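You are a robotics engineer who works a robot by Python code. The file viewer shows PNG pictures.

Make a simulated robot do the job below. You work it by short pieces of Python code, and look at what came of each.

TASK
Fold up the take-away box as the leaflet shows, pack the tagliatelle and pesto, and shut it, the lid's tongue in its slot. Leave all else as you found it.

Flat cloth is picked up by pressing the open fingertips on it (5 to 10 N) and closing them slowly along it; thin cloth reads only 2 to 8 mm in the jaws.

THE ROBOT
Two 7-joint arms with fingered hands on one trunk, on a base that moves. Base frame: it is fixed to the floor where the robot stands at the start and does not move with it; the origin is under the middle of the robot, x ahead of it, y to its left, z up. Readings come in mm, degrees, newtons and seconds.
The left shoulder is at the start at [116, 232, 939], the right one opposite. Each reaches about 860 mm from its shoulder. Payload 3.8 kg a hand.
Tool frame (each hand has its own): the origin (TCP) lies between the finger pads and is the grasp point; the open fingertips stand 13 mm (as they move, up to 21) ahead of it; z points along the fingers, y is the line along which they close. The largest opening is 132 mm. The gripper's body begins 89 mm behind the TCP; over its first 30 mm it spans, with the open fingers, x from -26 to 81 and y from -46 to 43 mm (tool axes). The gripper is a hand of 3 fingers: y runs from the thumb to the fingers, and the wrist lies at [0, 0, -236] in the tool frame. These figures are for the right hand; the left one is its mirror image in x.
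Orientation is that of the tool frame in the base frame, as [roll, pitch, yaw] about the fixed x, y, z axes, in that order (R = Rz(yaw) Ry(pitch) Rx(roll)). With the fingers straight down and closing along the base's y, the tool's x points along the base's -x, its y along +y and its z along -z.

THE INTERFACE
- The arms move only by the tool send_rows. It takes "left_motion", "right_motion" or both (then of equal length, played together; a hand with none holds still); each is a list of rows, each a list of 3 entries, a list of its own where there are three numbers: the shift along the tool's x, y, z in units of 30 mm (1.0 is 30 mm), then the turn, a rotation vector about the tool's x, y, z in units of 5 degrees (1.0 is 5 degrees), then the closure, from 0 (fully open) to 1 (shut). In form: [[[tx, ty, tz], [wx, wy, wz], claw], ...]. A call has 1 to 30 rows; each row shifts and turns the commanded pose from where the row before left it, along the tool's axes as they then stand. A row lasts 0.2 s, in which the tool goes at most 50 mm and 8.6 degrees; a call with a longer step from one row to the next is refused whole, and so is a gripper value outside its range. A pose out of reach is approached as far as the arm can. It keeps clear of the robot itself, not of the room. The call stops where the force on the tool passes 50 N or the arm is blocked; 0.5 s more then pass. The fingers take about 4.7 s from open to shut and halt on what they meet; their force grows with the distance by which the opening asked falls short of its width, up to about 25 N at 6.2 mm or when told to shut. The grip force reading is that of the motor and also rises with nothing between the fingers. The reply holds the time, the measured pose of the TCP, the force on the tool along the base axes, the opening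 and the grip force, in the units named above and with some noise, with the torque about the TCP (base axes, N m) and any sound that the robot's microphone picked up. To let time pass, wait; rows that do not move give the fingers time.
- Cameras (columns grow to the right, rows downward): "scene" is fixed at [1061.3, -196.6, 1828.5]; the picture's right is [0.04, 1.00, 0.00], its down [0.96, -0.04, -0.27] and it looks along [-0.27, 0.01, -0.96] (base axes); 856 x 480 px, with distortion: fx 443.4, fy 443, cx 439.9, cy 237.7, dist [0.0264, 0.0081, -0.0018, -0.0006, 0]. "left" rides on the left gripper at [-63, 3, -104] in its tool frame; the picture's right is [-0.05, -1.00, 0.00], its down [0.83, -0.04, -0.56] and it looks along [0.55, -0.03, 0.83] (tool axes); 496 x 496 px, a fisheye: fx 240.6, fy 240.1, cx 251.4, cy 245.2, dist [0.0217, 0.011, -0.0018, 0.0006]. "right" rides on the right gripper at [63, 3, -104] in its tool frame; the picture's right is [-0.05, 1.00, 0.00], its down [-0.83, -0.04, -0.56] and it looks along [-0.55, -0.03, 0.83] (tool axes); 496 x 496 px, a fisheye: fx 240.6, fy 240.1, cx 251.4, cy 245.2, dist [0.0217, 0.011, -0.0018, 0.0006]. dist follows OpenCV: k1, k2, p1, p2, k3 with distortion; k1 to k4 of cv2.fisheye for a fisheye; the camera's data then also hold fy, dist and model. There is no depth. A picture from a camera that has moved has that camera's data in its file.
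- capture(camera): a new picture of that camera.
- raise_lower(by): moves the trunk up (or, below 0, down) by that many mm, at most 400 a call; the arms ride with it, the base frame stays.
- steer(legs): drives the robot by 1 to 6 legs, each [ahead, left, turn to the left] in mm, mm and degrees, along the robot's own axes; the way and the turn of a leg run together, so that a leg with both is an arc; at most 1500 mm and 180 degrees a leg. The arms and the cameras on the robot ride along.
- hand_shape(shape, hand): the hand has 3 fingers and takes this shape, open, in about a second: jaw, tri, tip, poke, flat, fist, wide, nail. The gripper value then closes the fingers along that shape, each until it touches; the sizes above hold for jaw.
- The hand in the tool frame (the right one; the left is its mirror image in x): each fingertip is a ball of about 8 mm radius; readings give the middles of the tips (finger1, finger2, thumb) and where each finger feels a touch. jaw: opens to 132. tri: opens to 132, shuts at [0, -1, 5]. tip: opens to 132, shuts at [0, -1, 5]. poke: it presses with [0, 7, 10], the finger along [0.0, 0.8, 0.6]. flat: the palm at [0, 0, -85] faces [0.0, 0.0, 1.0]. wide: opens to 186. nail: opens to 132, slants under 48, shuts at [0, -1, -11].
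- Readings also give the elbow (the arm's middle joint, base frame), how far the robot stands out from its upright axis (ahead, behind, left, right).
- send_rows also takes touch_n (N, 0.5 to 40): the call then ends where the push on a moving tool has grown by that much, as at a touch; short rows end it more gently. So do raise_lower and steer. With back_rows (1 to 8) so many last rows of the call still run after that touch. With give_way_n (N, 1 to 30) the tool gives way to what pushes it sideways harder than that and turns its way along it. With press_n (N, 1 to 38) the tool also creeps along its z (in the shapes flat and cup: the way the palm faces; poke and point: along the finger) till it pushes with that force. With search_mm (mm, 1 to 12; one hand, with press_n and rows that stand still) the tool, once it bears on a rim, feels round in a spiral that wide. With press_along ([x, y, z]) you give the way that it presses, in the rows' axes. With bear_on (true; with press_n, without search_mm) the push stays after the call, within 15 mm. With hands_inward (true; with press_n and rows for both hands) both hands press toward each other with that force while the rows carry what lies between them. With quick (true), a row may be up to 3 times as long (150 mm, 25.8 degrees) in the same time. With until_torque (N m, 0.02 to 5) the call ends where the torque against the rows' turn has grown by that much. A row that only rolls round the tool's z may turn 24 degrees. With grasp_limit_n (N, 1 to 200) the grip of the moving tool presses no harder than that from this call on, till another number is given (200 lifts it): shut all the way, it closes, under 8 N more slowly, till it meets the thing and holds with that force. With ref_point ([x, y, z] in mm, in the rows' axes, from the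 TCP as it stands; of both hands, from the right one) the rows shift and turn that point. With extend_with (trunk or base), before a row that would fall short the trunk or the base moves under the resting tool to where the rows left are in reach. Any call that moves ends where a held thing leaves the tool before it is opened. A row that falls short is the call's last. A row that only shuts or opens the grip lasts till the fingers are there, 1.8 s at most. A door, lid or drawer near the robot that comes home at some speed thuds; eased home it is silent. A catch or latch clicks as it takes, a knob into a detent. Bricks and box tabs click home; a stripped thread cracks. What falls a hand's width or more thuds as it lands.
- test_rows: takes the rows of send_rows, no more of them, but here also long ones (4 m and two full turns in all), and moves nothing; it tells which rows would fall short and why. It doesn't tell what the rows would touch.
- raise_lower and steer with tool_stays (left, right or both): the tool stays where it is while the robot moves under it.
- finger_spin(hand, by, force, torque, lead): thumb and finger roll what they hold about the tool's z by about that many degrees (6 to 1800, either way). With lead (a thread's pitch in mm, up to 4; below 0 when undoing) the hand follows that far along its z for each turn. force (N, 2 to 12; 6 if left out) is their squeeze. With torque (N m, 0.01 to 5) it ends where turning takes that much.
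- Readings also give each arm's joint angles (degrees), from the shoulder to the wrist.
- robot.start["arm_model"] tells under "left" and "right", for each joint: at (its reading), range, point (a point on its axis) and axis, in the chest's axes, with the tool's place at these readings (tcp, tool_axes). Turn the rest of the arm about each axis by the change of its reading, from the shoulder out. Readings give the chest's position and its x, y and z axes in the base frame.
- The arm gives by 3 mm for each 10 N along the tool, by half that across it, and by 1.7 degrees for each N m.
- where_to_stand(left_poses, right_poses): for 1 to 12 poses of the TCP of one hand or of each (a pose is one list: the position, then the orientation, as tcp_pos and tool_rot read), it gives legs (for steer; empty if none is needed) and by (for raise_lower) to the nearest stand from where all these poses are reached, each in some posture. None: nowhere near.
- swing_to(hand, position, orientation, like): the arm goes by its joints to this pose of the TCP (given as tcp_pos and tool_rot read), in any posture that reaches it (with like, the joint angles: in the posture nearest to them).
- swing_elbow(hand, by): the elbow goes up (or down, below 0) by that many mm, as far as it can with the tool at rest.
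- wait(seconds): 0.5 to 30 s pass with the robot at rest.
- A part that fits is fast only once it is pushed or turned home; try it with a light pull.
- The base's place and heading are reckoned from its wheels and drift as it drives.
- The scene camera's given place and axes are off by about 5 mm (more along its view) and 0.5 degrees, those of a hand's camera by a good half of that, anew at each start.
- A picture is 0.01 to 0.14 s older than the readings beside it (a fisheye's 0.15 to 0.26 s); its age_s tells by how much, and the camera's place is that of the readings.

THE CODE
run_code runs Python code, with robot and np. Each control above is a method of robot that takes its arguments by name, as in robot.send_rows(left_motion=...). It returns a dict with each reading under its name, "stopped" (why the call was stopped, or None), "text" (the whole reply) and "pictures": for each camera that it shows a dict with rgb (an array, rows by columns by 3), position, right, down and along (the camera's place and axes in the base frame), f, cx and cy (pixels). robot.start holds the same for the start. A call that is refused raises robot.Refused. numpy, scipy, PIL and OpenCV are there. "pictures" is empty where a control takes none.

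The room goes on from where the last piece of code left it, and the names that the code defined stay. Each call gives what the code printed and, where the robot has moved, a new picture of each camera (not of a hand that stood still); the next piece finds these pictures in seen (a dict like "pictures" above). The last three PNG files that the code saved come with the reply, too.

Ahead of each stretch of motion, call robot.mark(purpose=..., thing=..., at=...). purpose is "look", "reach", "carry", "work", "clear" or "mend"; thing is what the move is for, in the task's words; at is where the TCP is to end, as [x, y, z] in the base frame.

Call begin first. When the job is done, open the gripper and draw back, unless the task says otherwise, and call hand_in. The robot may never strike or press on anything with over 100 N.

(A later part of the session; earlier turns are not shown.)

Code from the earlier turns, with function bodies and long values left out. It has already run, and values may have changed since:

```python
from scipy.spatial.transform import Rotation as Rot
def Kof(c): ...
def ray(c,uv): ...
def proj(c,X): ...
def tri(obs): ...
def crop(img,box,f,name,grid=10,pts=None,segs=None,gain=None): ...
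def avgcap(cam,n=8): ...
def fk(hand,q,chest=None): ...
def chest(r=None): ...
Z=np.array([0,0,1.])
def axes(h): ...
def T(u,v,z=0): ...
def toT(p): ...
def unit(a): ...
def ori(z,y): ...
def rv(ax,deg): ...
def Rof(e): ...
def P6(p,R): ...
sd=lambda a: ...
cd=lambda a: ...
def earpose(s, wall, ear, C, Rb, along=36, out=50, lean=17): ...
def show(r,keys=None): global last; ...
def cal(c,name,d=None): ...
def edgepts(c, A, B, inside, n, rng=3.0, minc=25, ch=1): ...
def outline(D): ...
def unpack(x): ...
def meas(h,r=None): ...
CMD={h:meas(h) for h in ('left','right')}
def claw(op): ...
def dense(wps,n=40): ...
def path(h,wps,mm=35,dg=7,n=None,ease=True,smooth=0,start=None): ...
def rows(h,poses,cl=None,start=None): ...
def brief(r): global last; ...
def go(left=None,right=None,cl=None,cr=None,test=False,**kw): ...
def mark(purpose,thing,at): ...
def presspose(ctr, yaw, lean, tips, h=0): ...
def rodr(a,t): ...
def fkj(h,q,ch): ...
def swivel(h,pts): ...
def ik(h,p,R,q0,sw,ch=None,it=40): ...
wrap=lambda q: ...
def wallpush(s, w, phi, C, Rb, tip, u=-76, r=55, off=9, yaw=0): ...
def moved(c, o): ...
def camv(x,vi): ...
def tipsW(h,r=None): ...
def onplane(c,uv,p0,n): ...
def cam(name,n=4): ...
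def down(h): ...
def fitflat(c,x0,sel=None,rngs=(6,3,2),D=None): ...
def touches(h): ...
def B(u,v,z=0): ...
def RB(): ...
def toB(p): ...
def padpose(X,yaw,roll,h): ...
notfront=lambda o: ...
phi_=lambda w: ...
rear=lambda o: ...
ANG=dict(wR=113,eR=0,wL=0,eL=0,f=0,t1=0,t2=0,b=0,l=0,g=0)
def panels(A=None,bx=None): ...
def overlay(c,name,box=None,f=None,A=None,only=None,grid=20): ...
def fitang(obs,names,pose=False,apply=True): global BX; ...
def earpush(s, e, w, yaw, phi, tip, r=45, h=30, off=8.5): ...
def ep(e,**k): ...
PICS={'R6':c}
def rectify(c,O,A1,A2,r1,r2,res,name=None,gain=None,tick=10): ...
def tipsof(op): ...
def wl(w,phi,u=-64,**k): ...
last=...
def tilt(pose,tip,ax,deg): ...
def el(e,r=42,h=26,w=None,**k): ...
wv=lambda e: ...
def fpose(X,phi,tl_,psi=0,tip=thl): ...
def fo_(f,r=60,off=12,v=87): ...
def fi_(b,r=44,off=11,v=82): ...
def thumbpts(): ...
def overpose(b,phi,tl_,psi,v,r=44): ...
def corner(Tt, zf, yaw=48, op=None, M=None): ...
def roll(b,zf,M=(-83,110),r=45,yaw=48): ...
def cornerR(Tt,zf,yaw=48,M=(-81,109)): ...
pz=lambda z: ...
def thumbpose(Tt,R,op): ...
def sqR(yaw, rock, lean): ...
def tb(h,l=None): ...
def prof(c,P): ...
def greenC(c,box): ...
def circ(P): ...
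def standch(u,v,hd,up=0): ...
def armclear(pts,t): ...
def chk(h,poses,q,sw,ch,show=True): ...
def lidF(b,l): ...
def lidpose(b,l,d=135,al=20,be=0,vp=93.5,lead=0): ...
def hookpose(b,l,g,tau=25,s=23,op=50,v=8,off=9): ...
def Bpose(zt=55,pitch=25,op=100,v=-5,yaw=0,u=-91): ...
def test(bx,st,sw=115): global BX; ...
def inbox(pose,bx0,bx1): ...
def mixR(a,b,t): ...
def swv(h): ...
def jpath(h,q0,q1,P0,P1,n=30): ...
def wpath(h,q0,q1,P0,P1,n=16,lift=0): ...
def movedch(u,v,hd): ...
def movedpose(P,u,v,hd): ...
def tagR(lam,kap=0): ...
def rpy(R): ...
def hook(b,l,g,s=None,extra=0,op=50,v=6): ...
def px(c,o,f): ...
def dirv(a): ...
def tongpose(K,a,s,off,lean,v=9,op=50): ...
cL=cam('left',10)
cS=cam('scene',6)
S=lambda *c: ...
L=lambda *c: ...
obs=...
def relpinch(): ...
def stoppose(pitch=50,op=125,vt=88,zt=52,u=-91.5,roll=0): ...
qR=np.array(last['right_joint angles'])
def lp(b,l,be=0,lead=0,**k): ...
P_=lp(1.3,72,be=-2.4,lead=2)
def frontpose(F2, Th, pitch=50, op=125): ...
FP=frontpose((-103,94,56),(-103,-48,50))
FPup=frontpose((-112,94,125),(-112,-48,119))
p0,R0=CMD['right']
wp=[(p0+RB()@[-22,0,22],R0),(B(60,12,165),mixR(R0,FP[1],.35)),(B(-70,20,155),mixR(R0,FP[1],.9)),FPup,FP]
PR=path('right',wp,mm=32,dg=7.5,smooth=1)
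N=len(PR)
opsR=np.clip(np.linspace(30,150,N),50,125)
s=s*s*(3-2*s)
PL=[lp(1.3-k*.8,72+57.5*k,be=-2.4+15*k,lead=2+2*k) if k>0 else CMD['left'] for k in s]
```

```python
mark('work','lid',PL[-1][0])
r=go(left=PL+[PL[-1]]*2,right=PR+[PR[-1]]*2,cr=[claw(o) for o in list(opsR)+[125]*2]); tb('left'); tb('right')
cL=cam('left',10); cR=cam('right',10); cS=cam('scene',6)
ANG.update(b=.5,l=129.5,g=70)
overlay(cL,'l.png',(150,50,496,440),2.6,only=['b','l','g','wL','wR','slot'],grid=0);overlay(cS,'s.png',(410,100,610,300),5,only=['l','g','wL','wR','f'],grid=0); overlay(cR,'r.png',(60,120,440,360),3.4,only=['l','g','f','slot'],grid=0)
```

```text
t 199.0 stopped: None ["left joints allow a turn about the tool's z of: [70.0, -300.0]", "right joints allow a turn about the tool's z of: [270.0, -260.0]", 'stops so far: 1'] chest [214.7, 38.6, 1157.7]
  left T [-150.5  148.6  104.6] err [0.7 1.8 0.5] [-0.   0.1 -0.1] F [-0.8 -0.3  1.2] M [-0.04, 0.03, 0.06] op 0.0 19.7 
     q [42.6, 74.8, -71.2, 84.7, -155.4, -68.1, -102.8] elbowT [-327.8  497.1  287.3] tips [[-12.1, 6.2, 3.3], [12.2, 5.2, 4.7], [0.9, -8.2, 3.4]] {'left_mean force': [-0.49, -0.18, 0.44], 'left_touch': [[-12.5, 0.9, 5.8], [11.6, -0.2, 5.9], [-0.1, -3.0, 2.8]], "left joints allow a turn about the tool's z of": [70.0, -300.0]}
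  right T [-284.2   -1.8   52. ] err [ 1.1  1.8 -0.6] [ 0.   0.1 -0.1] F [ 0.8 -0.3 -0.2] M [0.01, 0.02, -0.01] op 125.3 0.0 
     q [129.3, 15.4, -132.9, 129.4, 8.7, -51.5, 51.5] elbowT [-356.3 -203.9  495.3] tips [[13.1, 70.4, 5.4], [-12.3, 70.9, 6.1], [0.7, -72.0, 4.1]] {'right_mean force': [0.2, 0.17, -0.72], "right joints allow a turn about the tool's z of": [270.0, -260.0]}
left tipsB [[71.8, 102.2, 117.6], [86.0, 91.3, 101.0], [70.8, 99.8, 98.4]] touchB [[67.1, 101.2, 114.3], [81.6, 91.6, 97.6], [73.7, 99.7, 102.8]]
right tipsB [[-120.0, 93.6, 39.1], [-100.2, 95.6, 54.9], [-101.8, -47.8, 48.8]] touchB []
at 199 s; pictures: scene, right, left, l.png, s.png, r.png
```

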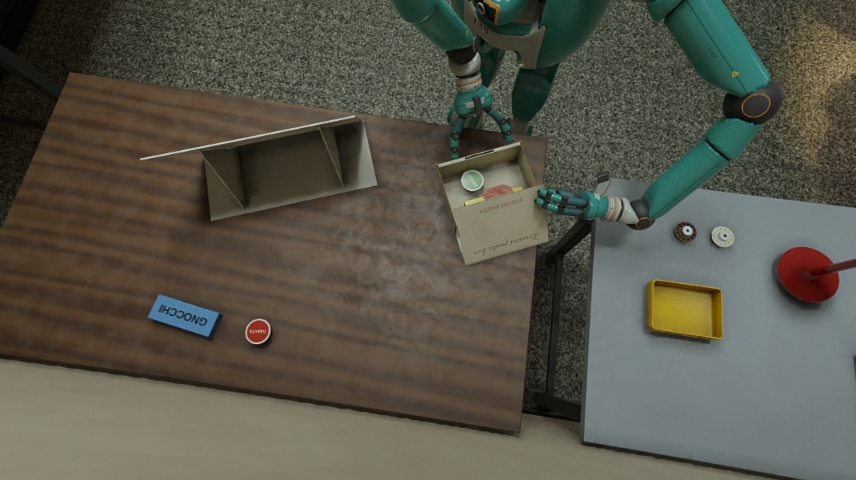

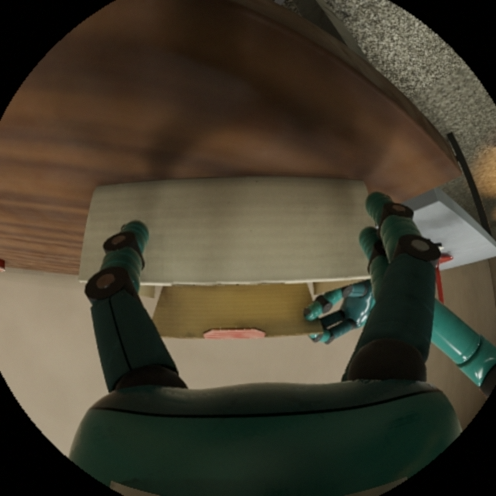

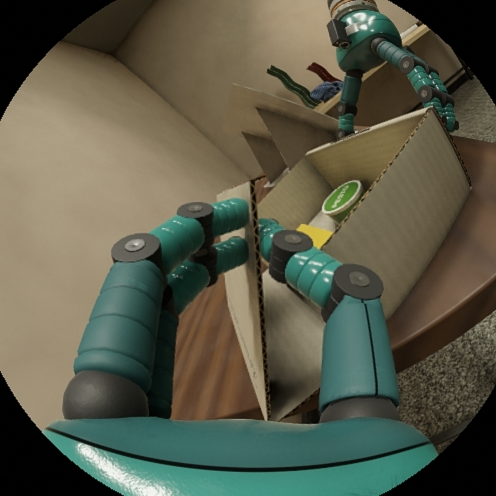

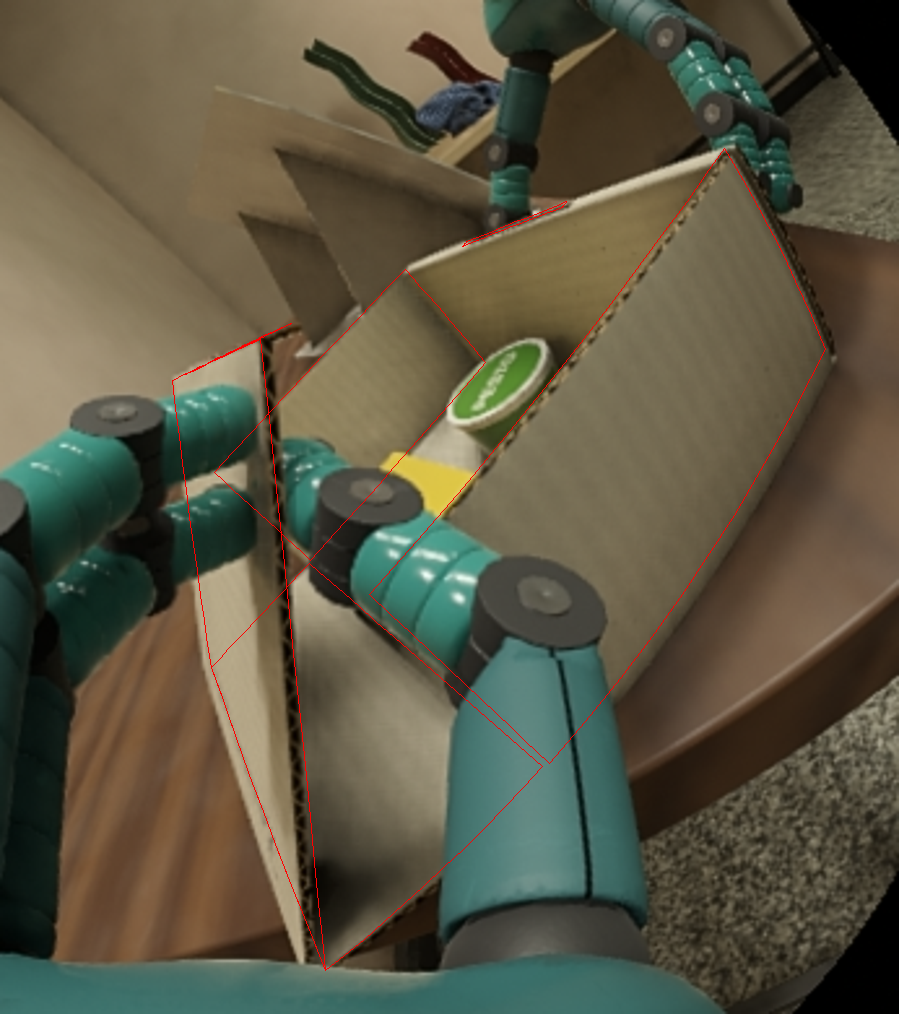

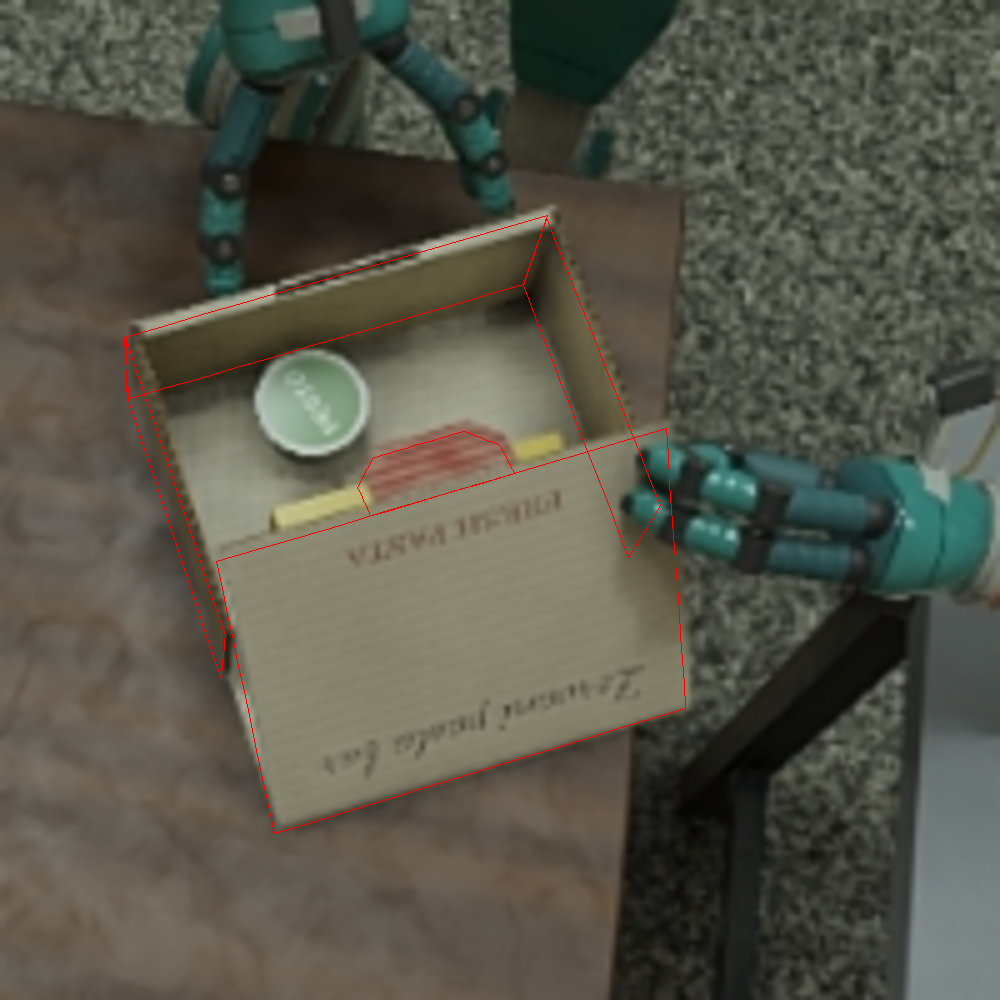

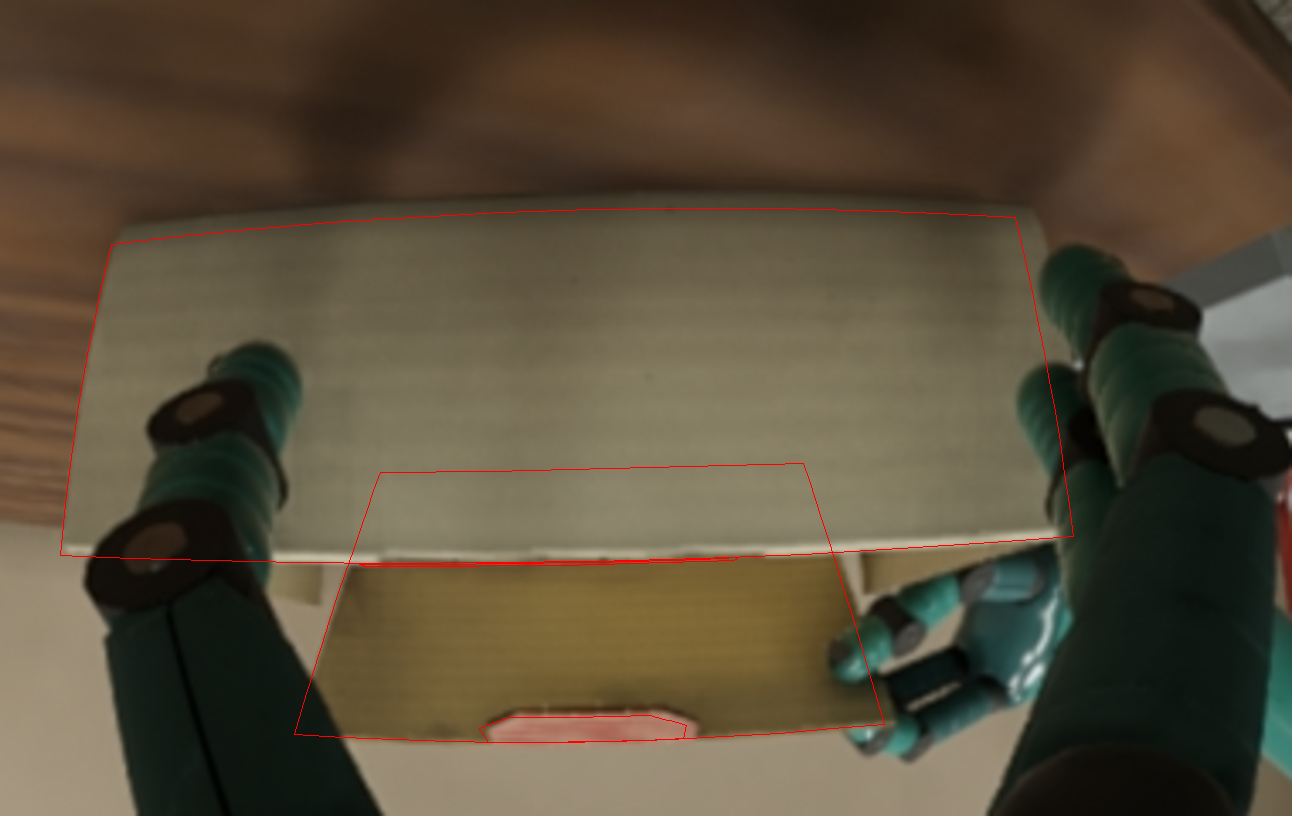

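```python
FP=frontpose((-93,97,56),(-92.5,-45,50))
N=13; s=np.clip((np.arange(1,N+1)-1)/(N-1),0,1); s=s*s*(3-2*s)*.6+s*.4
PL=[]
for k in s:
    b=.5+79.5*k; f=130+36.5*k**1.6
    PL.append(lp(b,f-b,be=12.6-8.6*min(1,2*k),lead=4-3*k))
PR=path('right',[FP],n=2,ease=False); PR+=[FP]*(N-2)
mark('work','lid',PL[-1][0])
r=go(left=PL+[PL[-1]]*2,right=PR+[FP]*2); tb('left'); tb('right')
cL=cam('left',14); cR=cam('right',10); cS=cam('scene',8); PICS['L21']=cL; PICS['R21']=cR; PICS['S21']=cS
ANG.update(b=80,l=86.5,g=73)
crop(cL['rgb'],(220,130,360,250),8,'l.png',grid=10);overlay(cS,'s.png',(410,100,610,260),6,only=['l','g','f'],grid=0); crop(cR['rgb'],(150,250,330,360),7,'r.png',grid=10)
```

```text
t 202.6 stopped: None ["left joints allow a turn about the tool's z of: [30.0, -350.0]", "right joints allow a turn about the tool's z of: [270.0, -270.0]", 'stops so far: 1'] chest [214.2, 38.3, 1158.1]
  left T [-249.5  102.2  110.6] err [ 2.2  3.5 -0.8] [-0.1 -0.3  0.1] F [ 0.2  1.3 -0.4] M [-0.05, 0.05, 0.08] op 0.0 20.3 
     q [29.1, 81.4, -62.2, 113.2, -154.4, -44.4, -144.7] elbowT [-368.2  531.6  301.8] tips [[-12.6, 7.2, 5.0], [12.4, 6.8, 4.9], [-0.4, -8.0, 4.1]] {'left_mean force': [1.51, 0.53, -0.76], 'left_touch': [[-12.2, 0.9, 5.1], [11.4, 0.7, 5.4], [0.7, -2.0, 3.6]], "left joints allow a turn about the tool's z of": [30.0, -350.0]}
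  right T [-277.3    3.    52.7] err [ 0.1 -0.5  0.1] [-0.1  0.1  0.3] F [-0.5  0.2 -0.5] M [-0.04, 0.02, 0.12] op 125.7 0.0 
     q [130.1, 14.2, -132.7, 127.5, 9.3, -49.5, 51.9] elbowT [-360.  -187.7  502.2] tips [[13.1, 70.4, 5.4], [-12.3, 70.9, 6.1], [0.7, -72.0, 4.1]] {'right_mean force': [-1.3, -0.28, -0.31], 'right_touch': [None, [-16.1, 75.1, 11.7], None], "right joints allow a turn about the tool's z of": [270.0, -270.0]}
left tipsB [[-44.4, 102.7, 120.2], [-22.1, 92.6, 115.0], [-35.9, 99.4, 102.9]] touchB [[-45.2, 102.8, 113.9], [-24.3, 92.9, 109.2], [-33.6, 99.1, 108.6]]
right tipsB [[-112.4, 94.9, 39.7], [-92.6, 97.0, 55.5], [-92.8, -46.4, 49.6]] touchB [None, [-86.4, 101.7, 53.6], None]
at 203 s; pictures: scene, right, left, l.png, s.png, r.png
```

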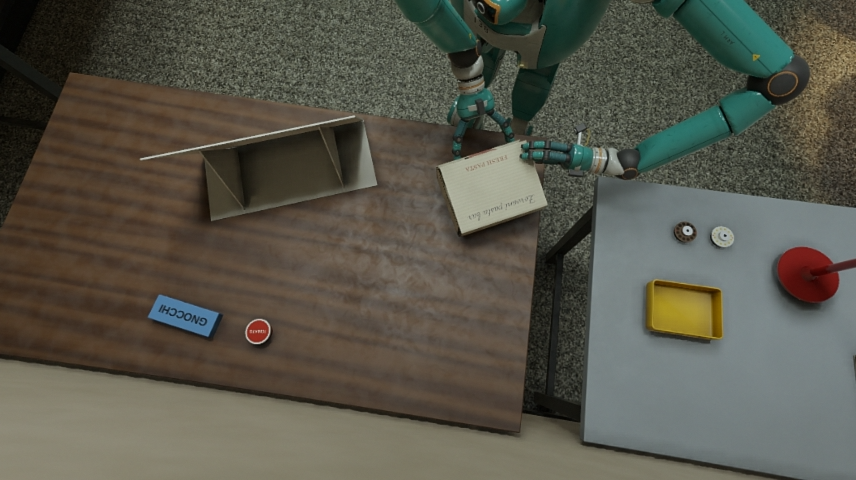

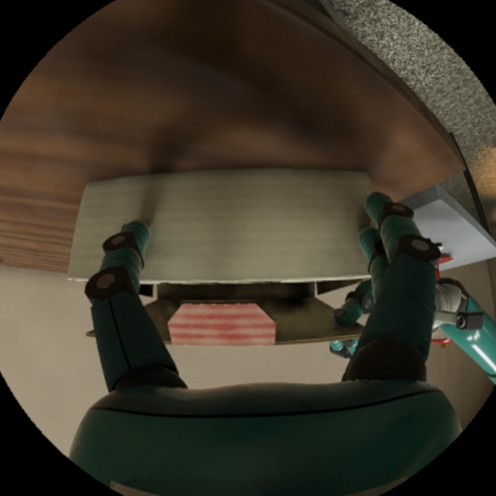

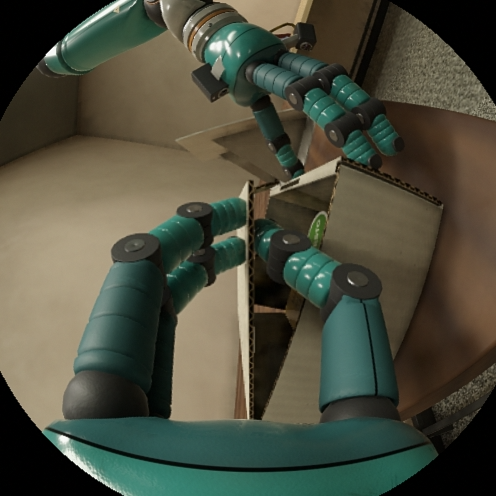

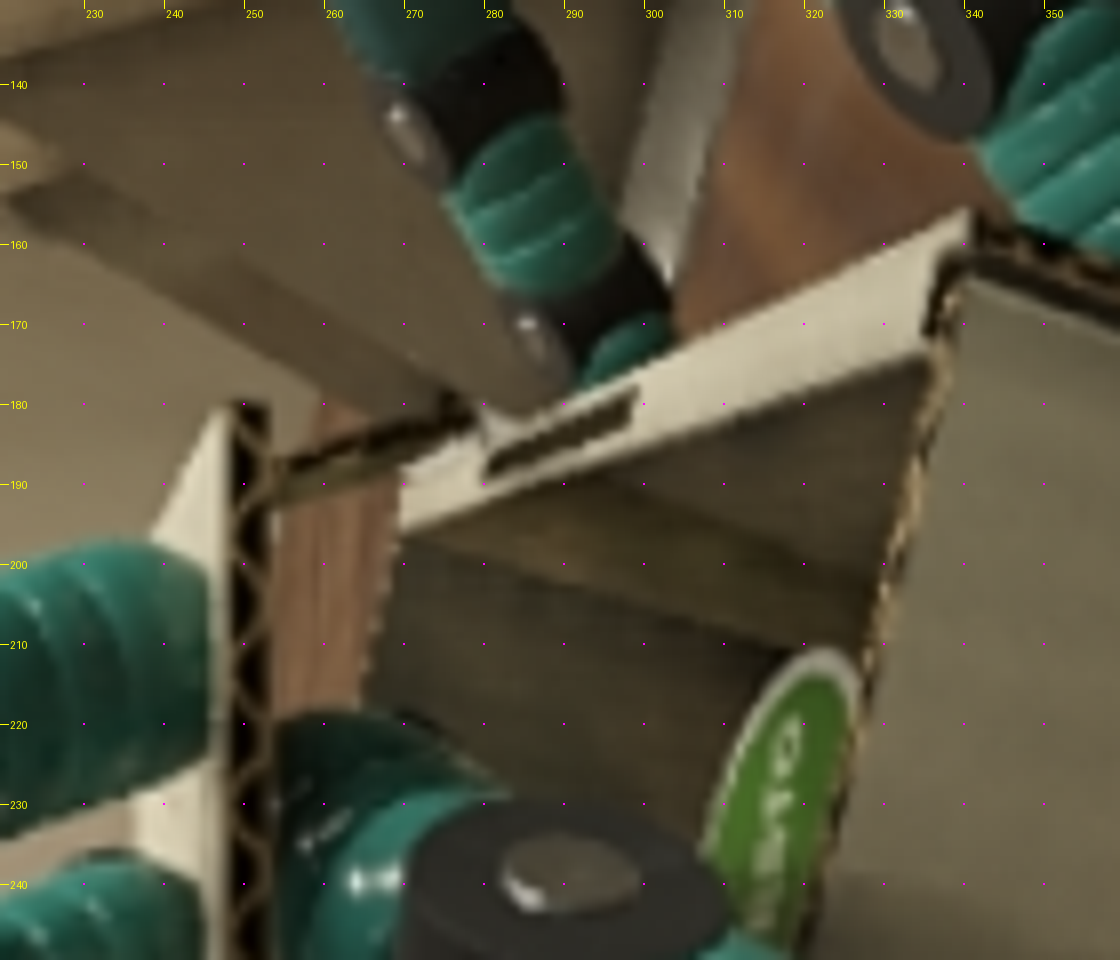

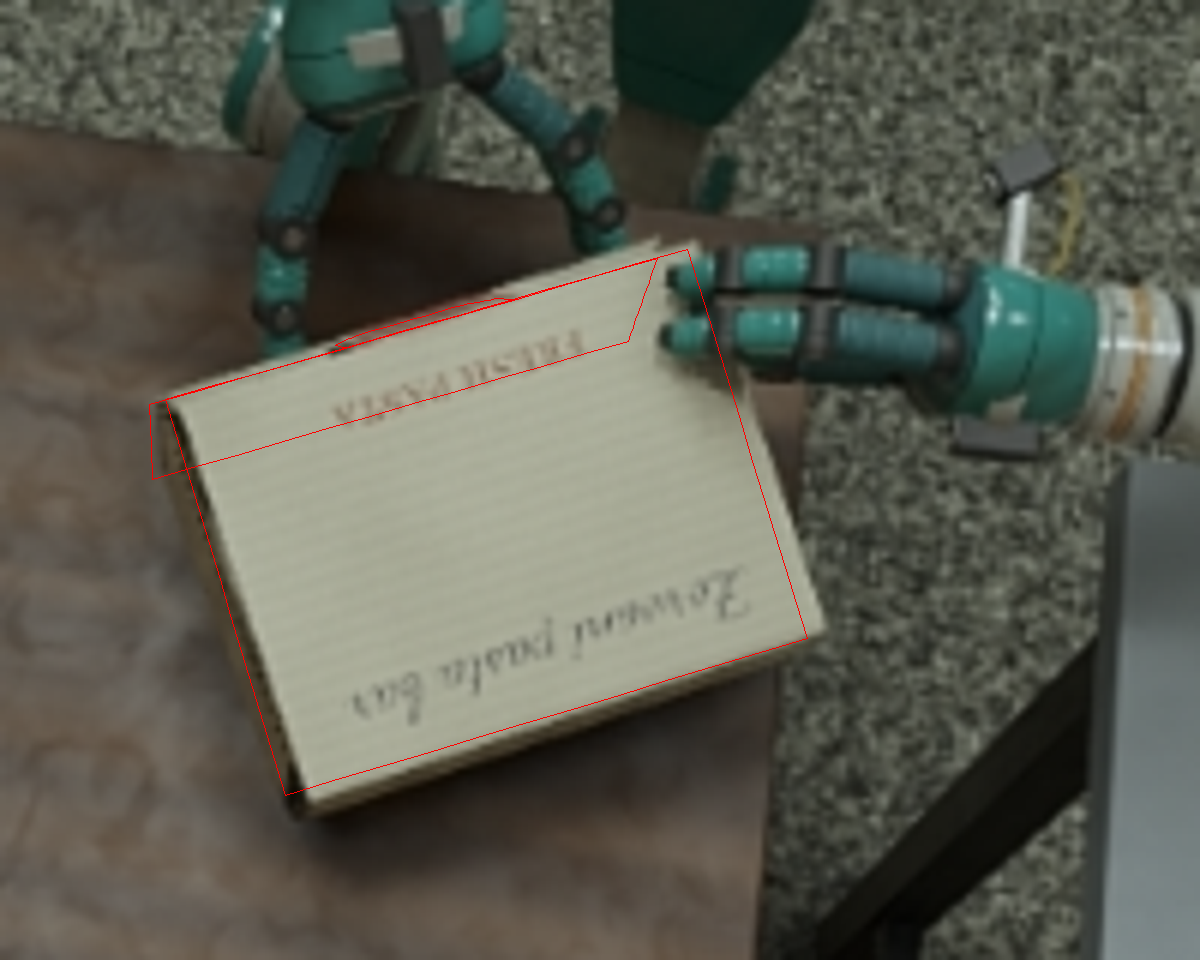

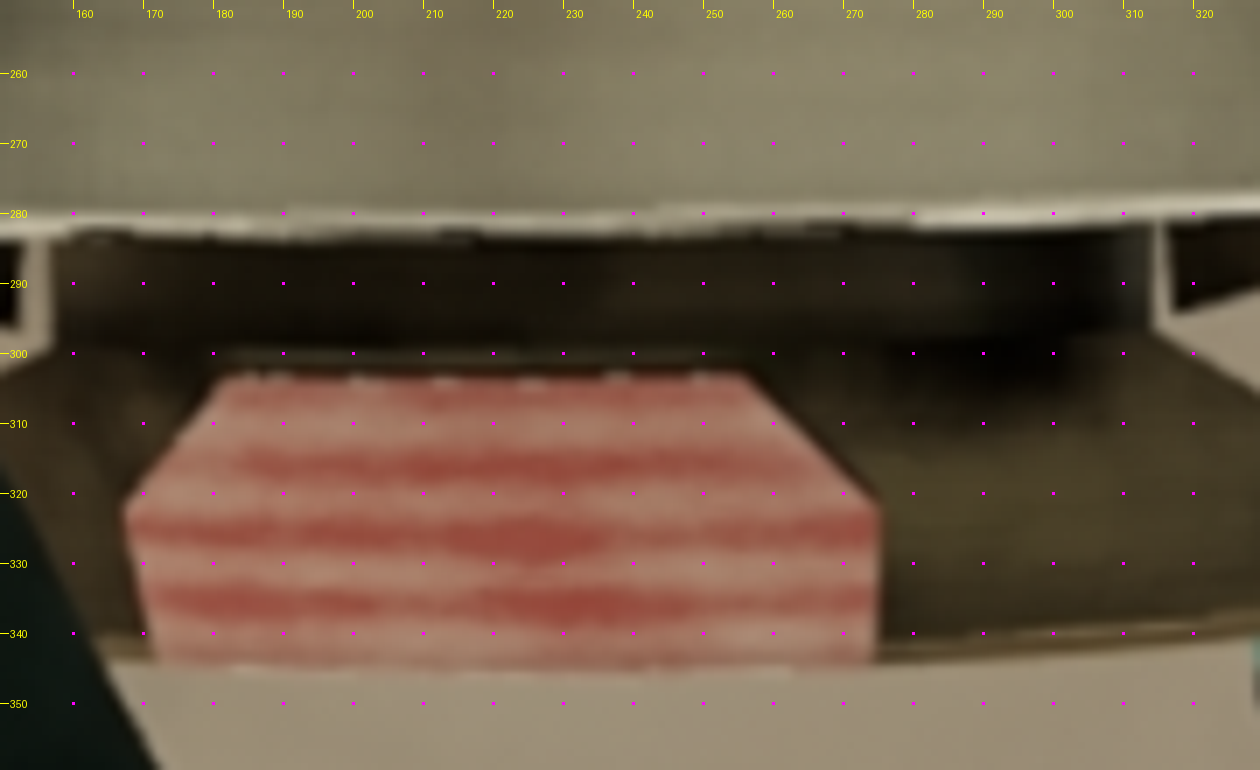

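```python
def onv(c,uv,v):
    d=ray(c,np.array(uv,float))@RB(); p=toB(c['position']); return p+d*(v-p[1])/d[1]
def onu(c,uv,u):
    d=ray(c,np.array(uv,float))@RB(); p=toB(c['position']); return p+d*(u-p[0])/d[0]
print('cams',toB(cL['position']),toB(cR['position']))
for vc in (2,4):
    print('vc',vc,'slot near',onv(cL,(299,180.3),vc+36.5),'far',onv(cL,(279.8,188),vc-36.5),'strip near in',onv(cL,(334.7,173.6),vc+103),'far in',onv(cL,(269.5,195.7),vc-103))
    print('  tip outer',onv(cL,(277.8,179.2),vc+22),'inner',onv(cL,(279,182.5),vc+22),'root',onv(cL,(254.5,188),vc+34),'lidcorner',onv(cL,(250.5,180),vc+106))
for n_,uv,u in (('tipR',(181,303),-81),('tipL',(256,303),-81),('tip low',(220,300.5),-79),('slotR',(159.5,282.5),-79),('slotL',(272,282),-79),('top',(220,282),-82),('chR',(167.3,321.5),-75),('chL',(275.3,322),-75),('root',(222,345),-66)): print(n_,onu(cR,uv,u))
crop(cL['rgb'],(245,168,305,200),20,'l.png',grid=5)
```

```text
cams [-46.9 219.2 121.3] [-220.9   17.1   92.6]
vc 2 slot near [-75.9  38.5  75.6] far [-73.9 -34.5  75.7] strip near in [-73.9 105.   75. ] far in [ -67.4 -101.    74.8]
  tip outer [-74.4  24.   89.5] inner [-72.   24.   87.9] root [-61.6  36.  107.3] lidcorner [-59.  108.  115.4]
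vc 4 slot near [-75.6  40.5  76.1] far [-73.7 -32.5  76. ] strip near in [-73.5 107.   75.9] far in [-67.3 -99.   75.1]
  tip outer [-74.1  26.   89.8] inner [-71.7  26.   88.3] root [-61.4  38.  107.4] lidcorner [-58.8 110.  115.5]
tipR [-81.  -18.3  86.3]
tipL [-81.   25.5  86.7]
tip low [-79.    4.6  84.7]
slotR [-79.  -32.8  73.9]
slotL [-79.   35.6  74.5]
top [-82.    5.   74.1]
chR [-75.  -28.6  97.6]
chL [-75.   37.1  98.5]
root [-66.    4.1 112.6]
at 203 s; pictures: l.png
```

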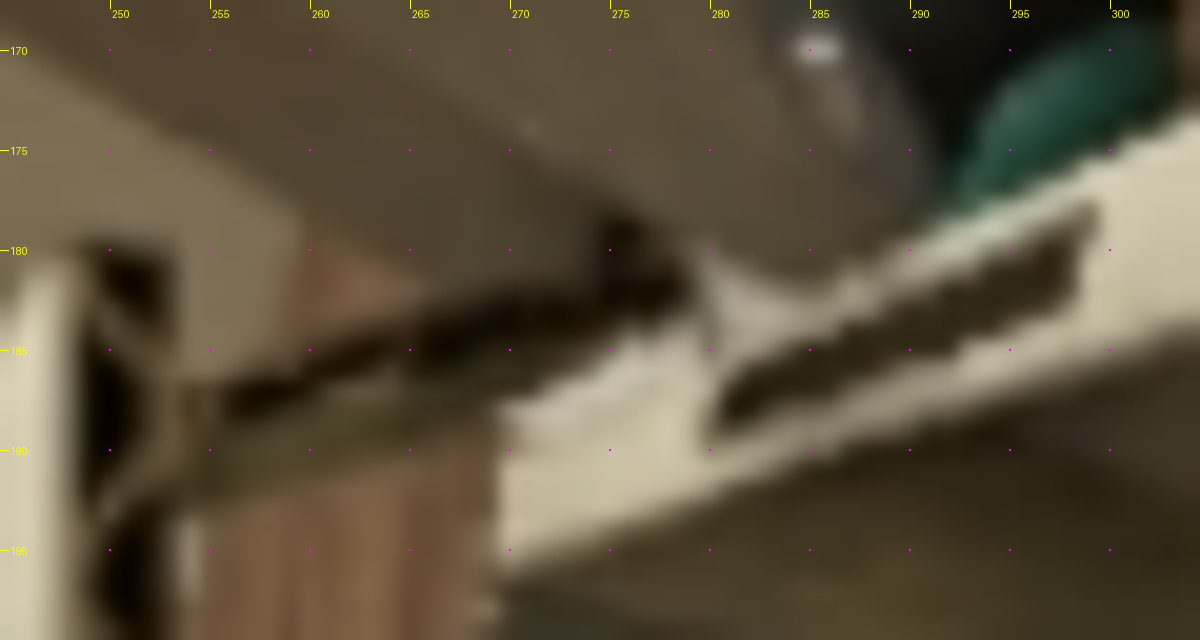

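```python
PL=[lp(b,f-b,be=4,lead=1) for b,f in [(80.8,167.5),(81.6,169),(82.1,170.3),(82.4,171.2),(82.5,171.6)]]
r=go(left=PL+[PL[-1]]*2); tb('left'); tb('right')
def look():
    global cL,cR
    cL=cam('left',14); cR=cam('right',10)
    crop(cL['rgb'],(235,160,315,210),15,'l.png',grid=5); crop(cR['rgb'],(140,260,320,350),7,'r.png',grid=10)
look()
```

```text
t 204.3 stopped: None ["left joints allow a turn about the tool's z of: [30.0, -350.0]", 'stops so far: 1'] chest [214.2, 38.3, 1158.1]
  left T [-256.6   97.6  102. ] err [0.4 1.5 1.7] [-0.1  0.   0. ] F [2.8 1.3 4.2] M [0.05, 0.01, 0.01] op 0.0 20.4 
     q [28.5, 81.1, -61.6, 114.3, -155.9, -41.4, -148.4] elbowT [-367.1  531.7  299.2] tips [[-12.6, 7.2, 5.0], [12.4, 6.8, 4.9], [-0.4, -8.0, 4.1]] {'left_mean force': [2.15, 0.68, 4.21], 'left_touch': [[-11.9, 2.6, 4.9], [11.5, 0.8, 5.2], [-0.1, -2.2, 2.7]], "left joints allow a turn about the tool's z of": [30.0, -350.0]}
  right T [-277.2    3.    52.6] err [ 0.2 -0.5  0. ] [0.2 0.  0.1] F [-0.2 -0.   0.3] M [0.04, 0.0, 0.0] op 125.2 0.0 
     q [130.0, 14.2, -132.7, 127.4, 9.4, -49.5, 51.9] elbowT [-355.5 -193.3  502.7] tips [[13.1, 70.4, 5.4], [-11.7, 70.7, 5.4], [0.7, -72.0, 4.1]] {'right_mean force': [-0.56, 0.27, 0.21], 'right_touch': [None, [-17.4, 73.8, 11.8], None]}
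left tipsB [[-53.5, 101.6, 110.6], [-30.8, 91.6, 107.2], [-43.6, 98.4, 94.0]] touchB [[-53.3, 101.7, 105.9], [-32.4, 92.0, 101.4], [-42.2, 99.2, 99.8]]
right tipsB [[-112.1, 94.9, 39.7], [-93.2, 96.7, 55.7], [-92.9, -46.4, 49.3]] touchB [None, [-85.0, 100.4, 54.5], None]
at 204 s; pictures: scene, left, l.png, r.png
```

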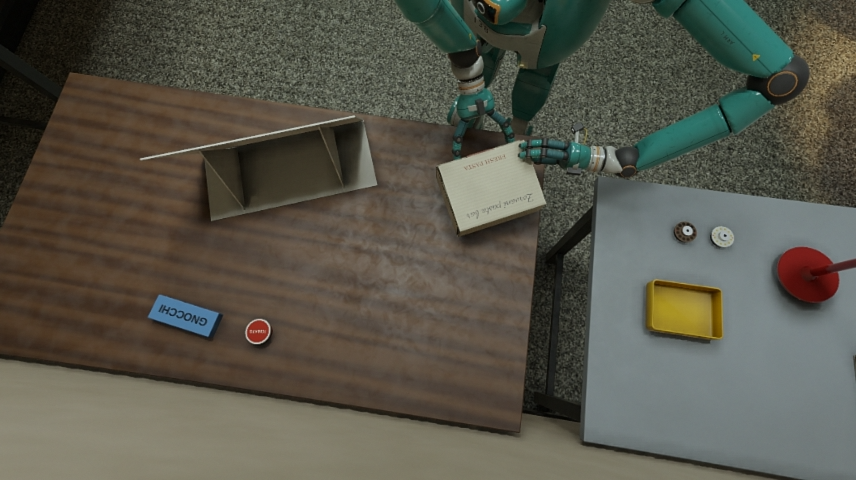

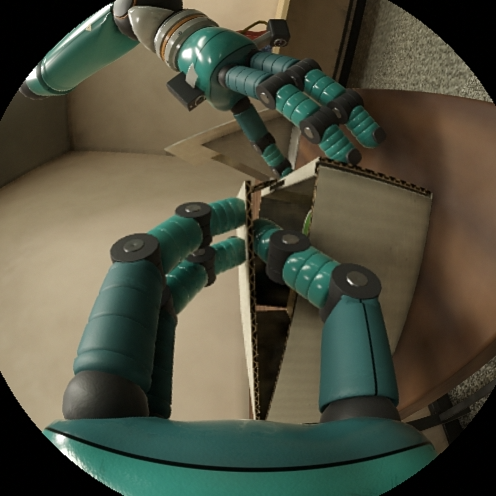

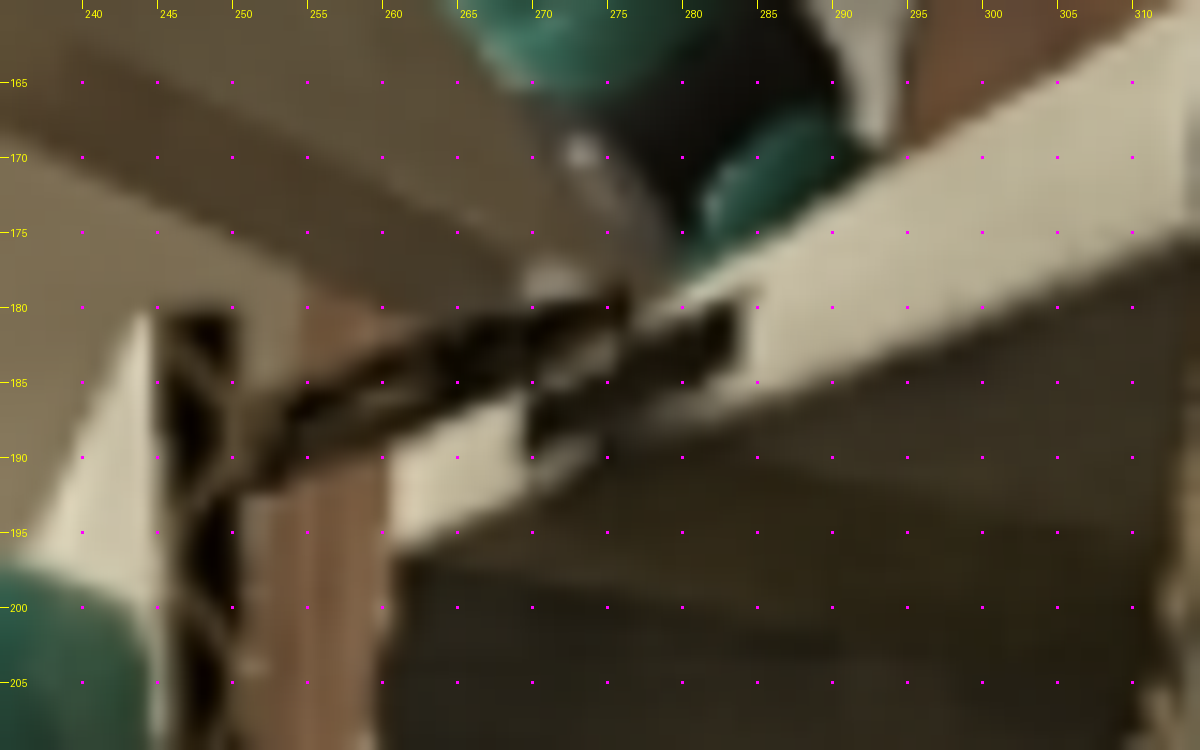

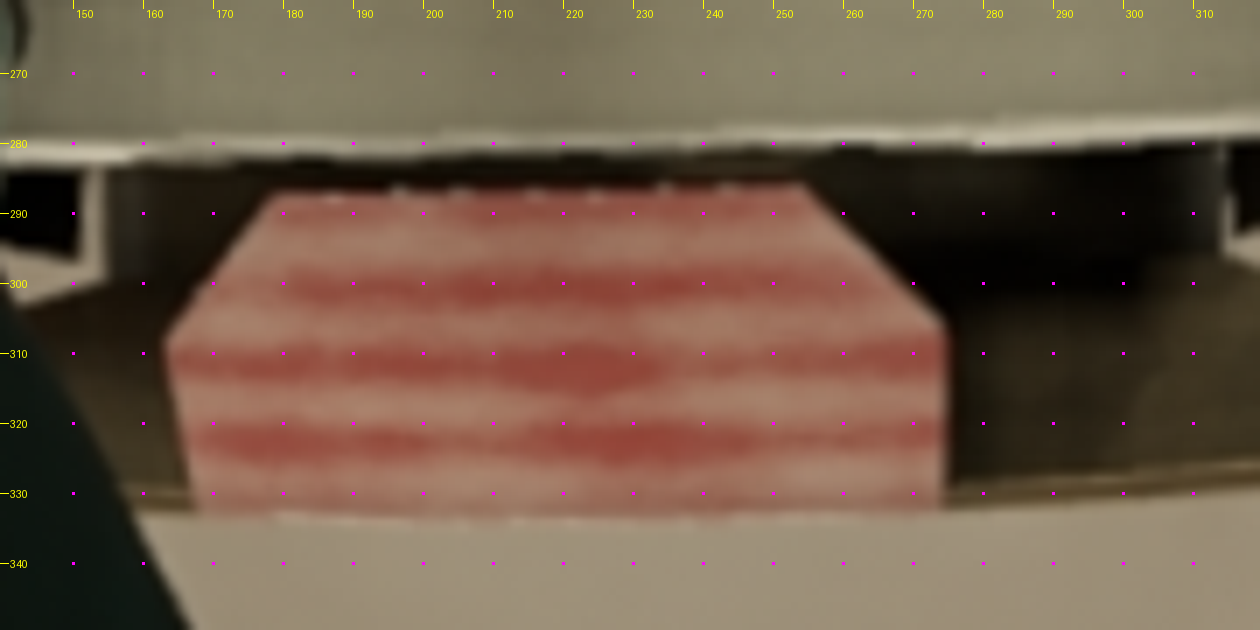

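```python
for vc in (2,3.5):
    print('vc',vc,'slot near',onv(cL,(283.8,182),vc+36.5),'far',onv(cL,(269.4,188.2),vc-36.5),'strip near in',onv(cL,(313.5,175.2),vc+103),'far in',onv(cL,(260.5,196.7),vc-103))
    print('  tip',onv(cL,(276.2,180.8),vc+22),'root',onv(cL,(253,187.8),vc+34),'lidcorner',onv(cL,(247.5,180),vc+106))
for n_,uv,u in (('tipR',(178.5,287),-85),('tipL',(254.5,285.7),-85),('top',(218,280.6),-82),('root',(222,333.7),-73)): print(n_,onu(cR,uv,u))
cR=cam('right',24)
crop(cR['rgb'],(150,270,290,300),10,'r.png',grid=10,gain=(0,110)); crop(cR['rgb'],(300,250,400,360),9,'r2.png',grid=10,gain=(0,170)); crop(cL['rgb'],(230,150,360,300),7,'l.png',grid=10,gain=(0,200))
p,R=meas('left'); print(toB(np.array([[0,-8,4],[0,-15,-8],[0,-22,-21]])@R.T+p))
```

```text
vc 2 slot near [-76.1  38.5  75.8] far [-75.8 -34.5  75.2] strip near in [-74.1 105.   75.1] far in [ -68.3 -101.    75.4]
  tip [-77.7  24.   79.2] root [-68.   36.   98.2] lidcorner [-65.6 108.  107.1]
vc 3.5 slot near [-75.9  40.   76.1] far [-75.7 -33.   75.4] strip near in [-73.9 106.5  75.6] far in [-68.2 -99.5  75.5]
  tip [-77.6  25.5  79.5] root [-67.9  37.5  98.3] lidcorner [-65.5 109.5 107.2]
tipR [-85.  -19.2  77.5]
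tipL [-85.   25.1  77.3]
top [-82.    3.8  73.5]
root [-73.    4.9 105.3]
[[-43.2  98.4  94. ]
 [-39.  109.7  87.2]
 [-34.4 122.   80.5]]
at 204 s; pictures: r.png, r2.png, l.png
```

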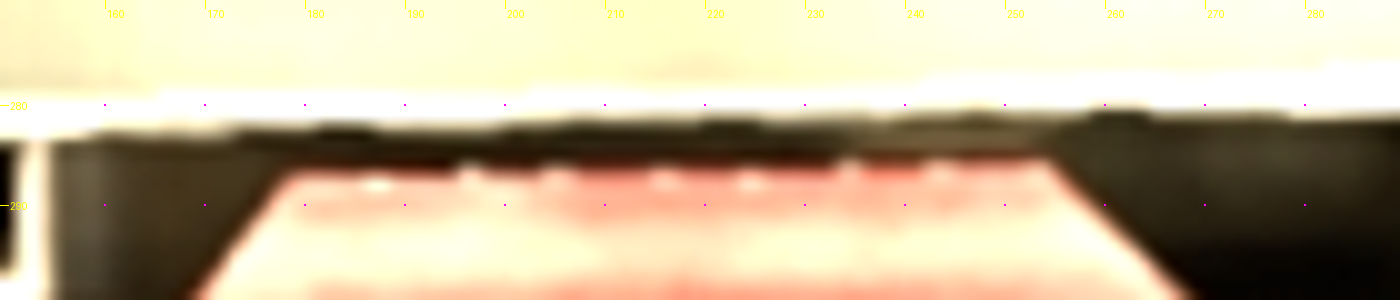

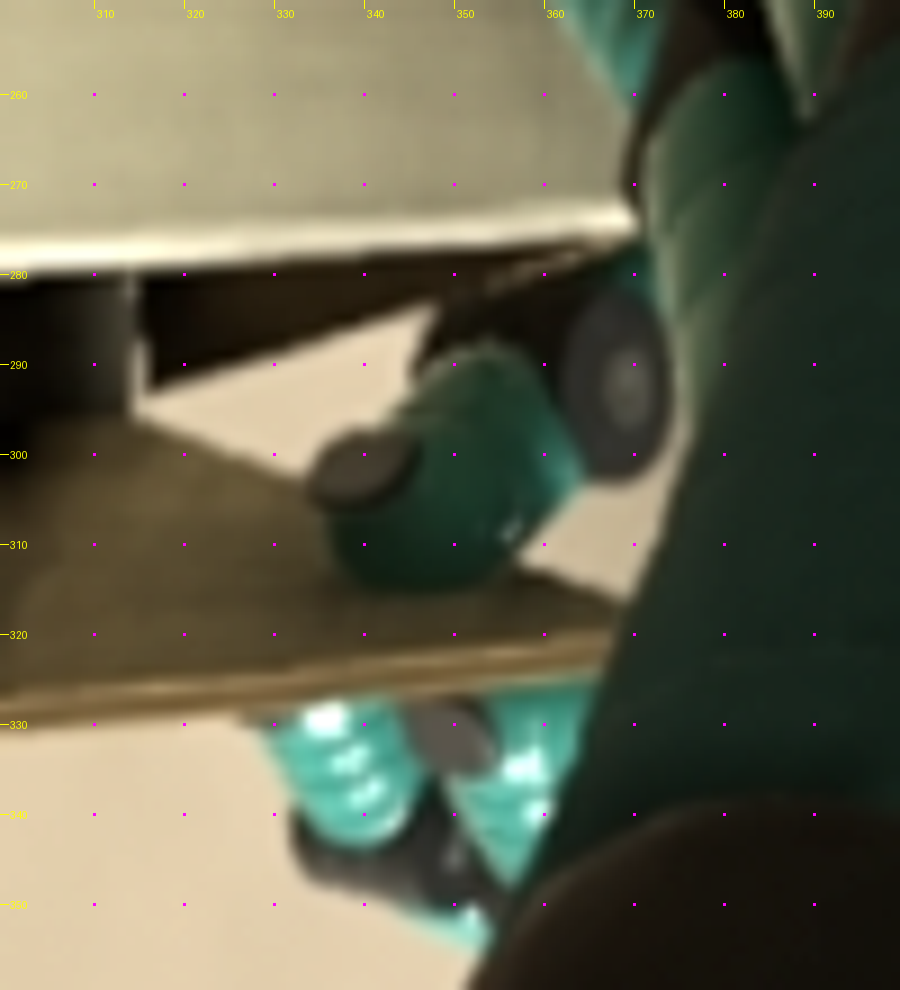

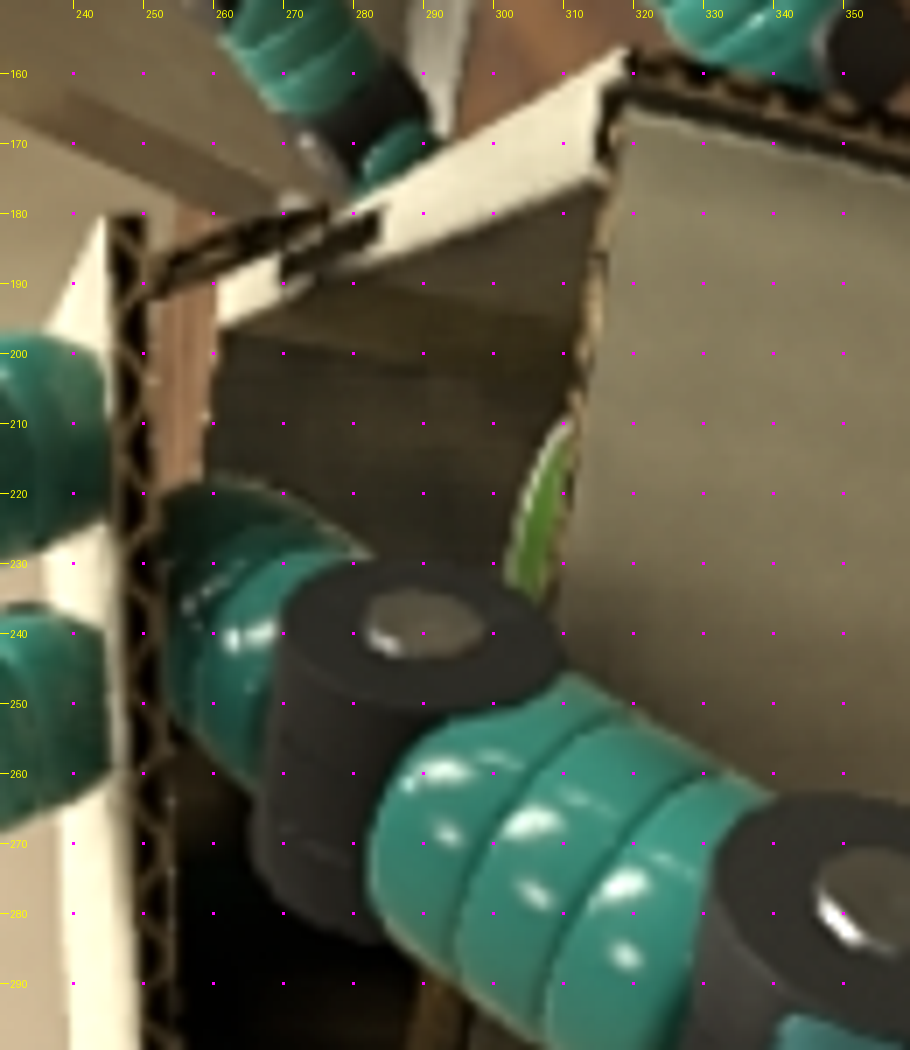

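```python
PL=[lp(b,f-b,be=be,lead=1) for b,f,be in [(81.7,171.3,6),(81.3,171.2,9),(81.2,171.3,12),(81.2,171.6,15),(81.2,171.8,16)]]
r=go(left=PL+[PL[-1]]*2); tb('left'); tb('right')
def look():
    global cL,cR
    cL=cam('left',14); cR=cam('right',14); c=proj(cL,B(-76,26,80)).round().astype(int)
    crop(cL['rgb'],(c[0]-40,c[1]-25,c[0]+40,c[1]+25),15,'l.png',grid=5,gain=(0,200)); crop(cR['rgb'],(140,260,320,350),7,'r.png',grid=10)
look()
```

```text
t 205.9 stopped: None ["left joints allow a turn about the tool's z of: [30.0, -350.0]", 'stops so far: 1'] chest [214.4, 38.1, 1157.7]
  left T [-255.    97.1  100.6] err [0.2 0.4 0.1] [-0.2 -0.1  0.2] F [0.8 0.1 0.1] M [-0.13, 0.05, 0.04] op 0.0 20.2 
     q [37.0, 87.9, -66.9, 120.8, -159.4, -29.9, -141.3] elbowT [-355.9  535.   344.6] tips [[-12.6, 7.2, 5.0], [12.4, 6.8, 4.9], [-0.4, -8.0, 4.1]] {'left_mean force': [0.26, 0.11, -0.56], 'left_touch': [[-12.6, 1.2, 6.2], [10.9, 1.1, 5.9], [-0.2, -3.1, 2.2]], "left joints allow a turn about the tool's z of": [30.0, -350.0]}
  right T [-277.1    3.    52.9] err [ 0.3 -0.6  0.3] [0.  0.1 0.1] F [ 0.1 -0.3  0.1] M [0.02, 0.02, 0.05] op 124.8 0.2 
     q [130.2, 14.3, -132.7, 127.5, 9.4, -49.5, 51.9] elbowT [-355.5 -193.3  502.7] tips [[13.1, 70.4, 5.4], [-11.7, 70.7, 5.4], [0.7, -72.0, 4.1]] {'right_mean force': [-0.84, -0.29, -0.08], 'right_touch': [None, [-16.4, 76.1, 10.9], None]}
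left tipsB [[-53.1, 99.3, 107.9], [-30.3, 89.4, 104.7], [-41.8, 98.9, 92.0]] touchB [[-53.6, 99.7, 101.8], [-32.2, 90.5, 99.1], [-40.7, 99.3, 97.1]]
right tipsB [[-112.0, 94.8, 40.0], [-93.2, 96.6, 55.9], [-92.8, -46.5, 49.7]] touchB [None, [-86.4, 102.5, 54.7], None]
at 206 s; pictures: scene, left, l.png, r.png
```

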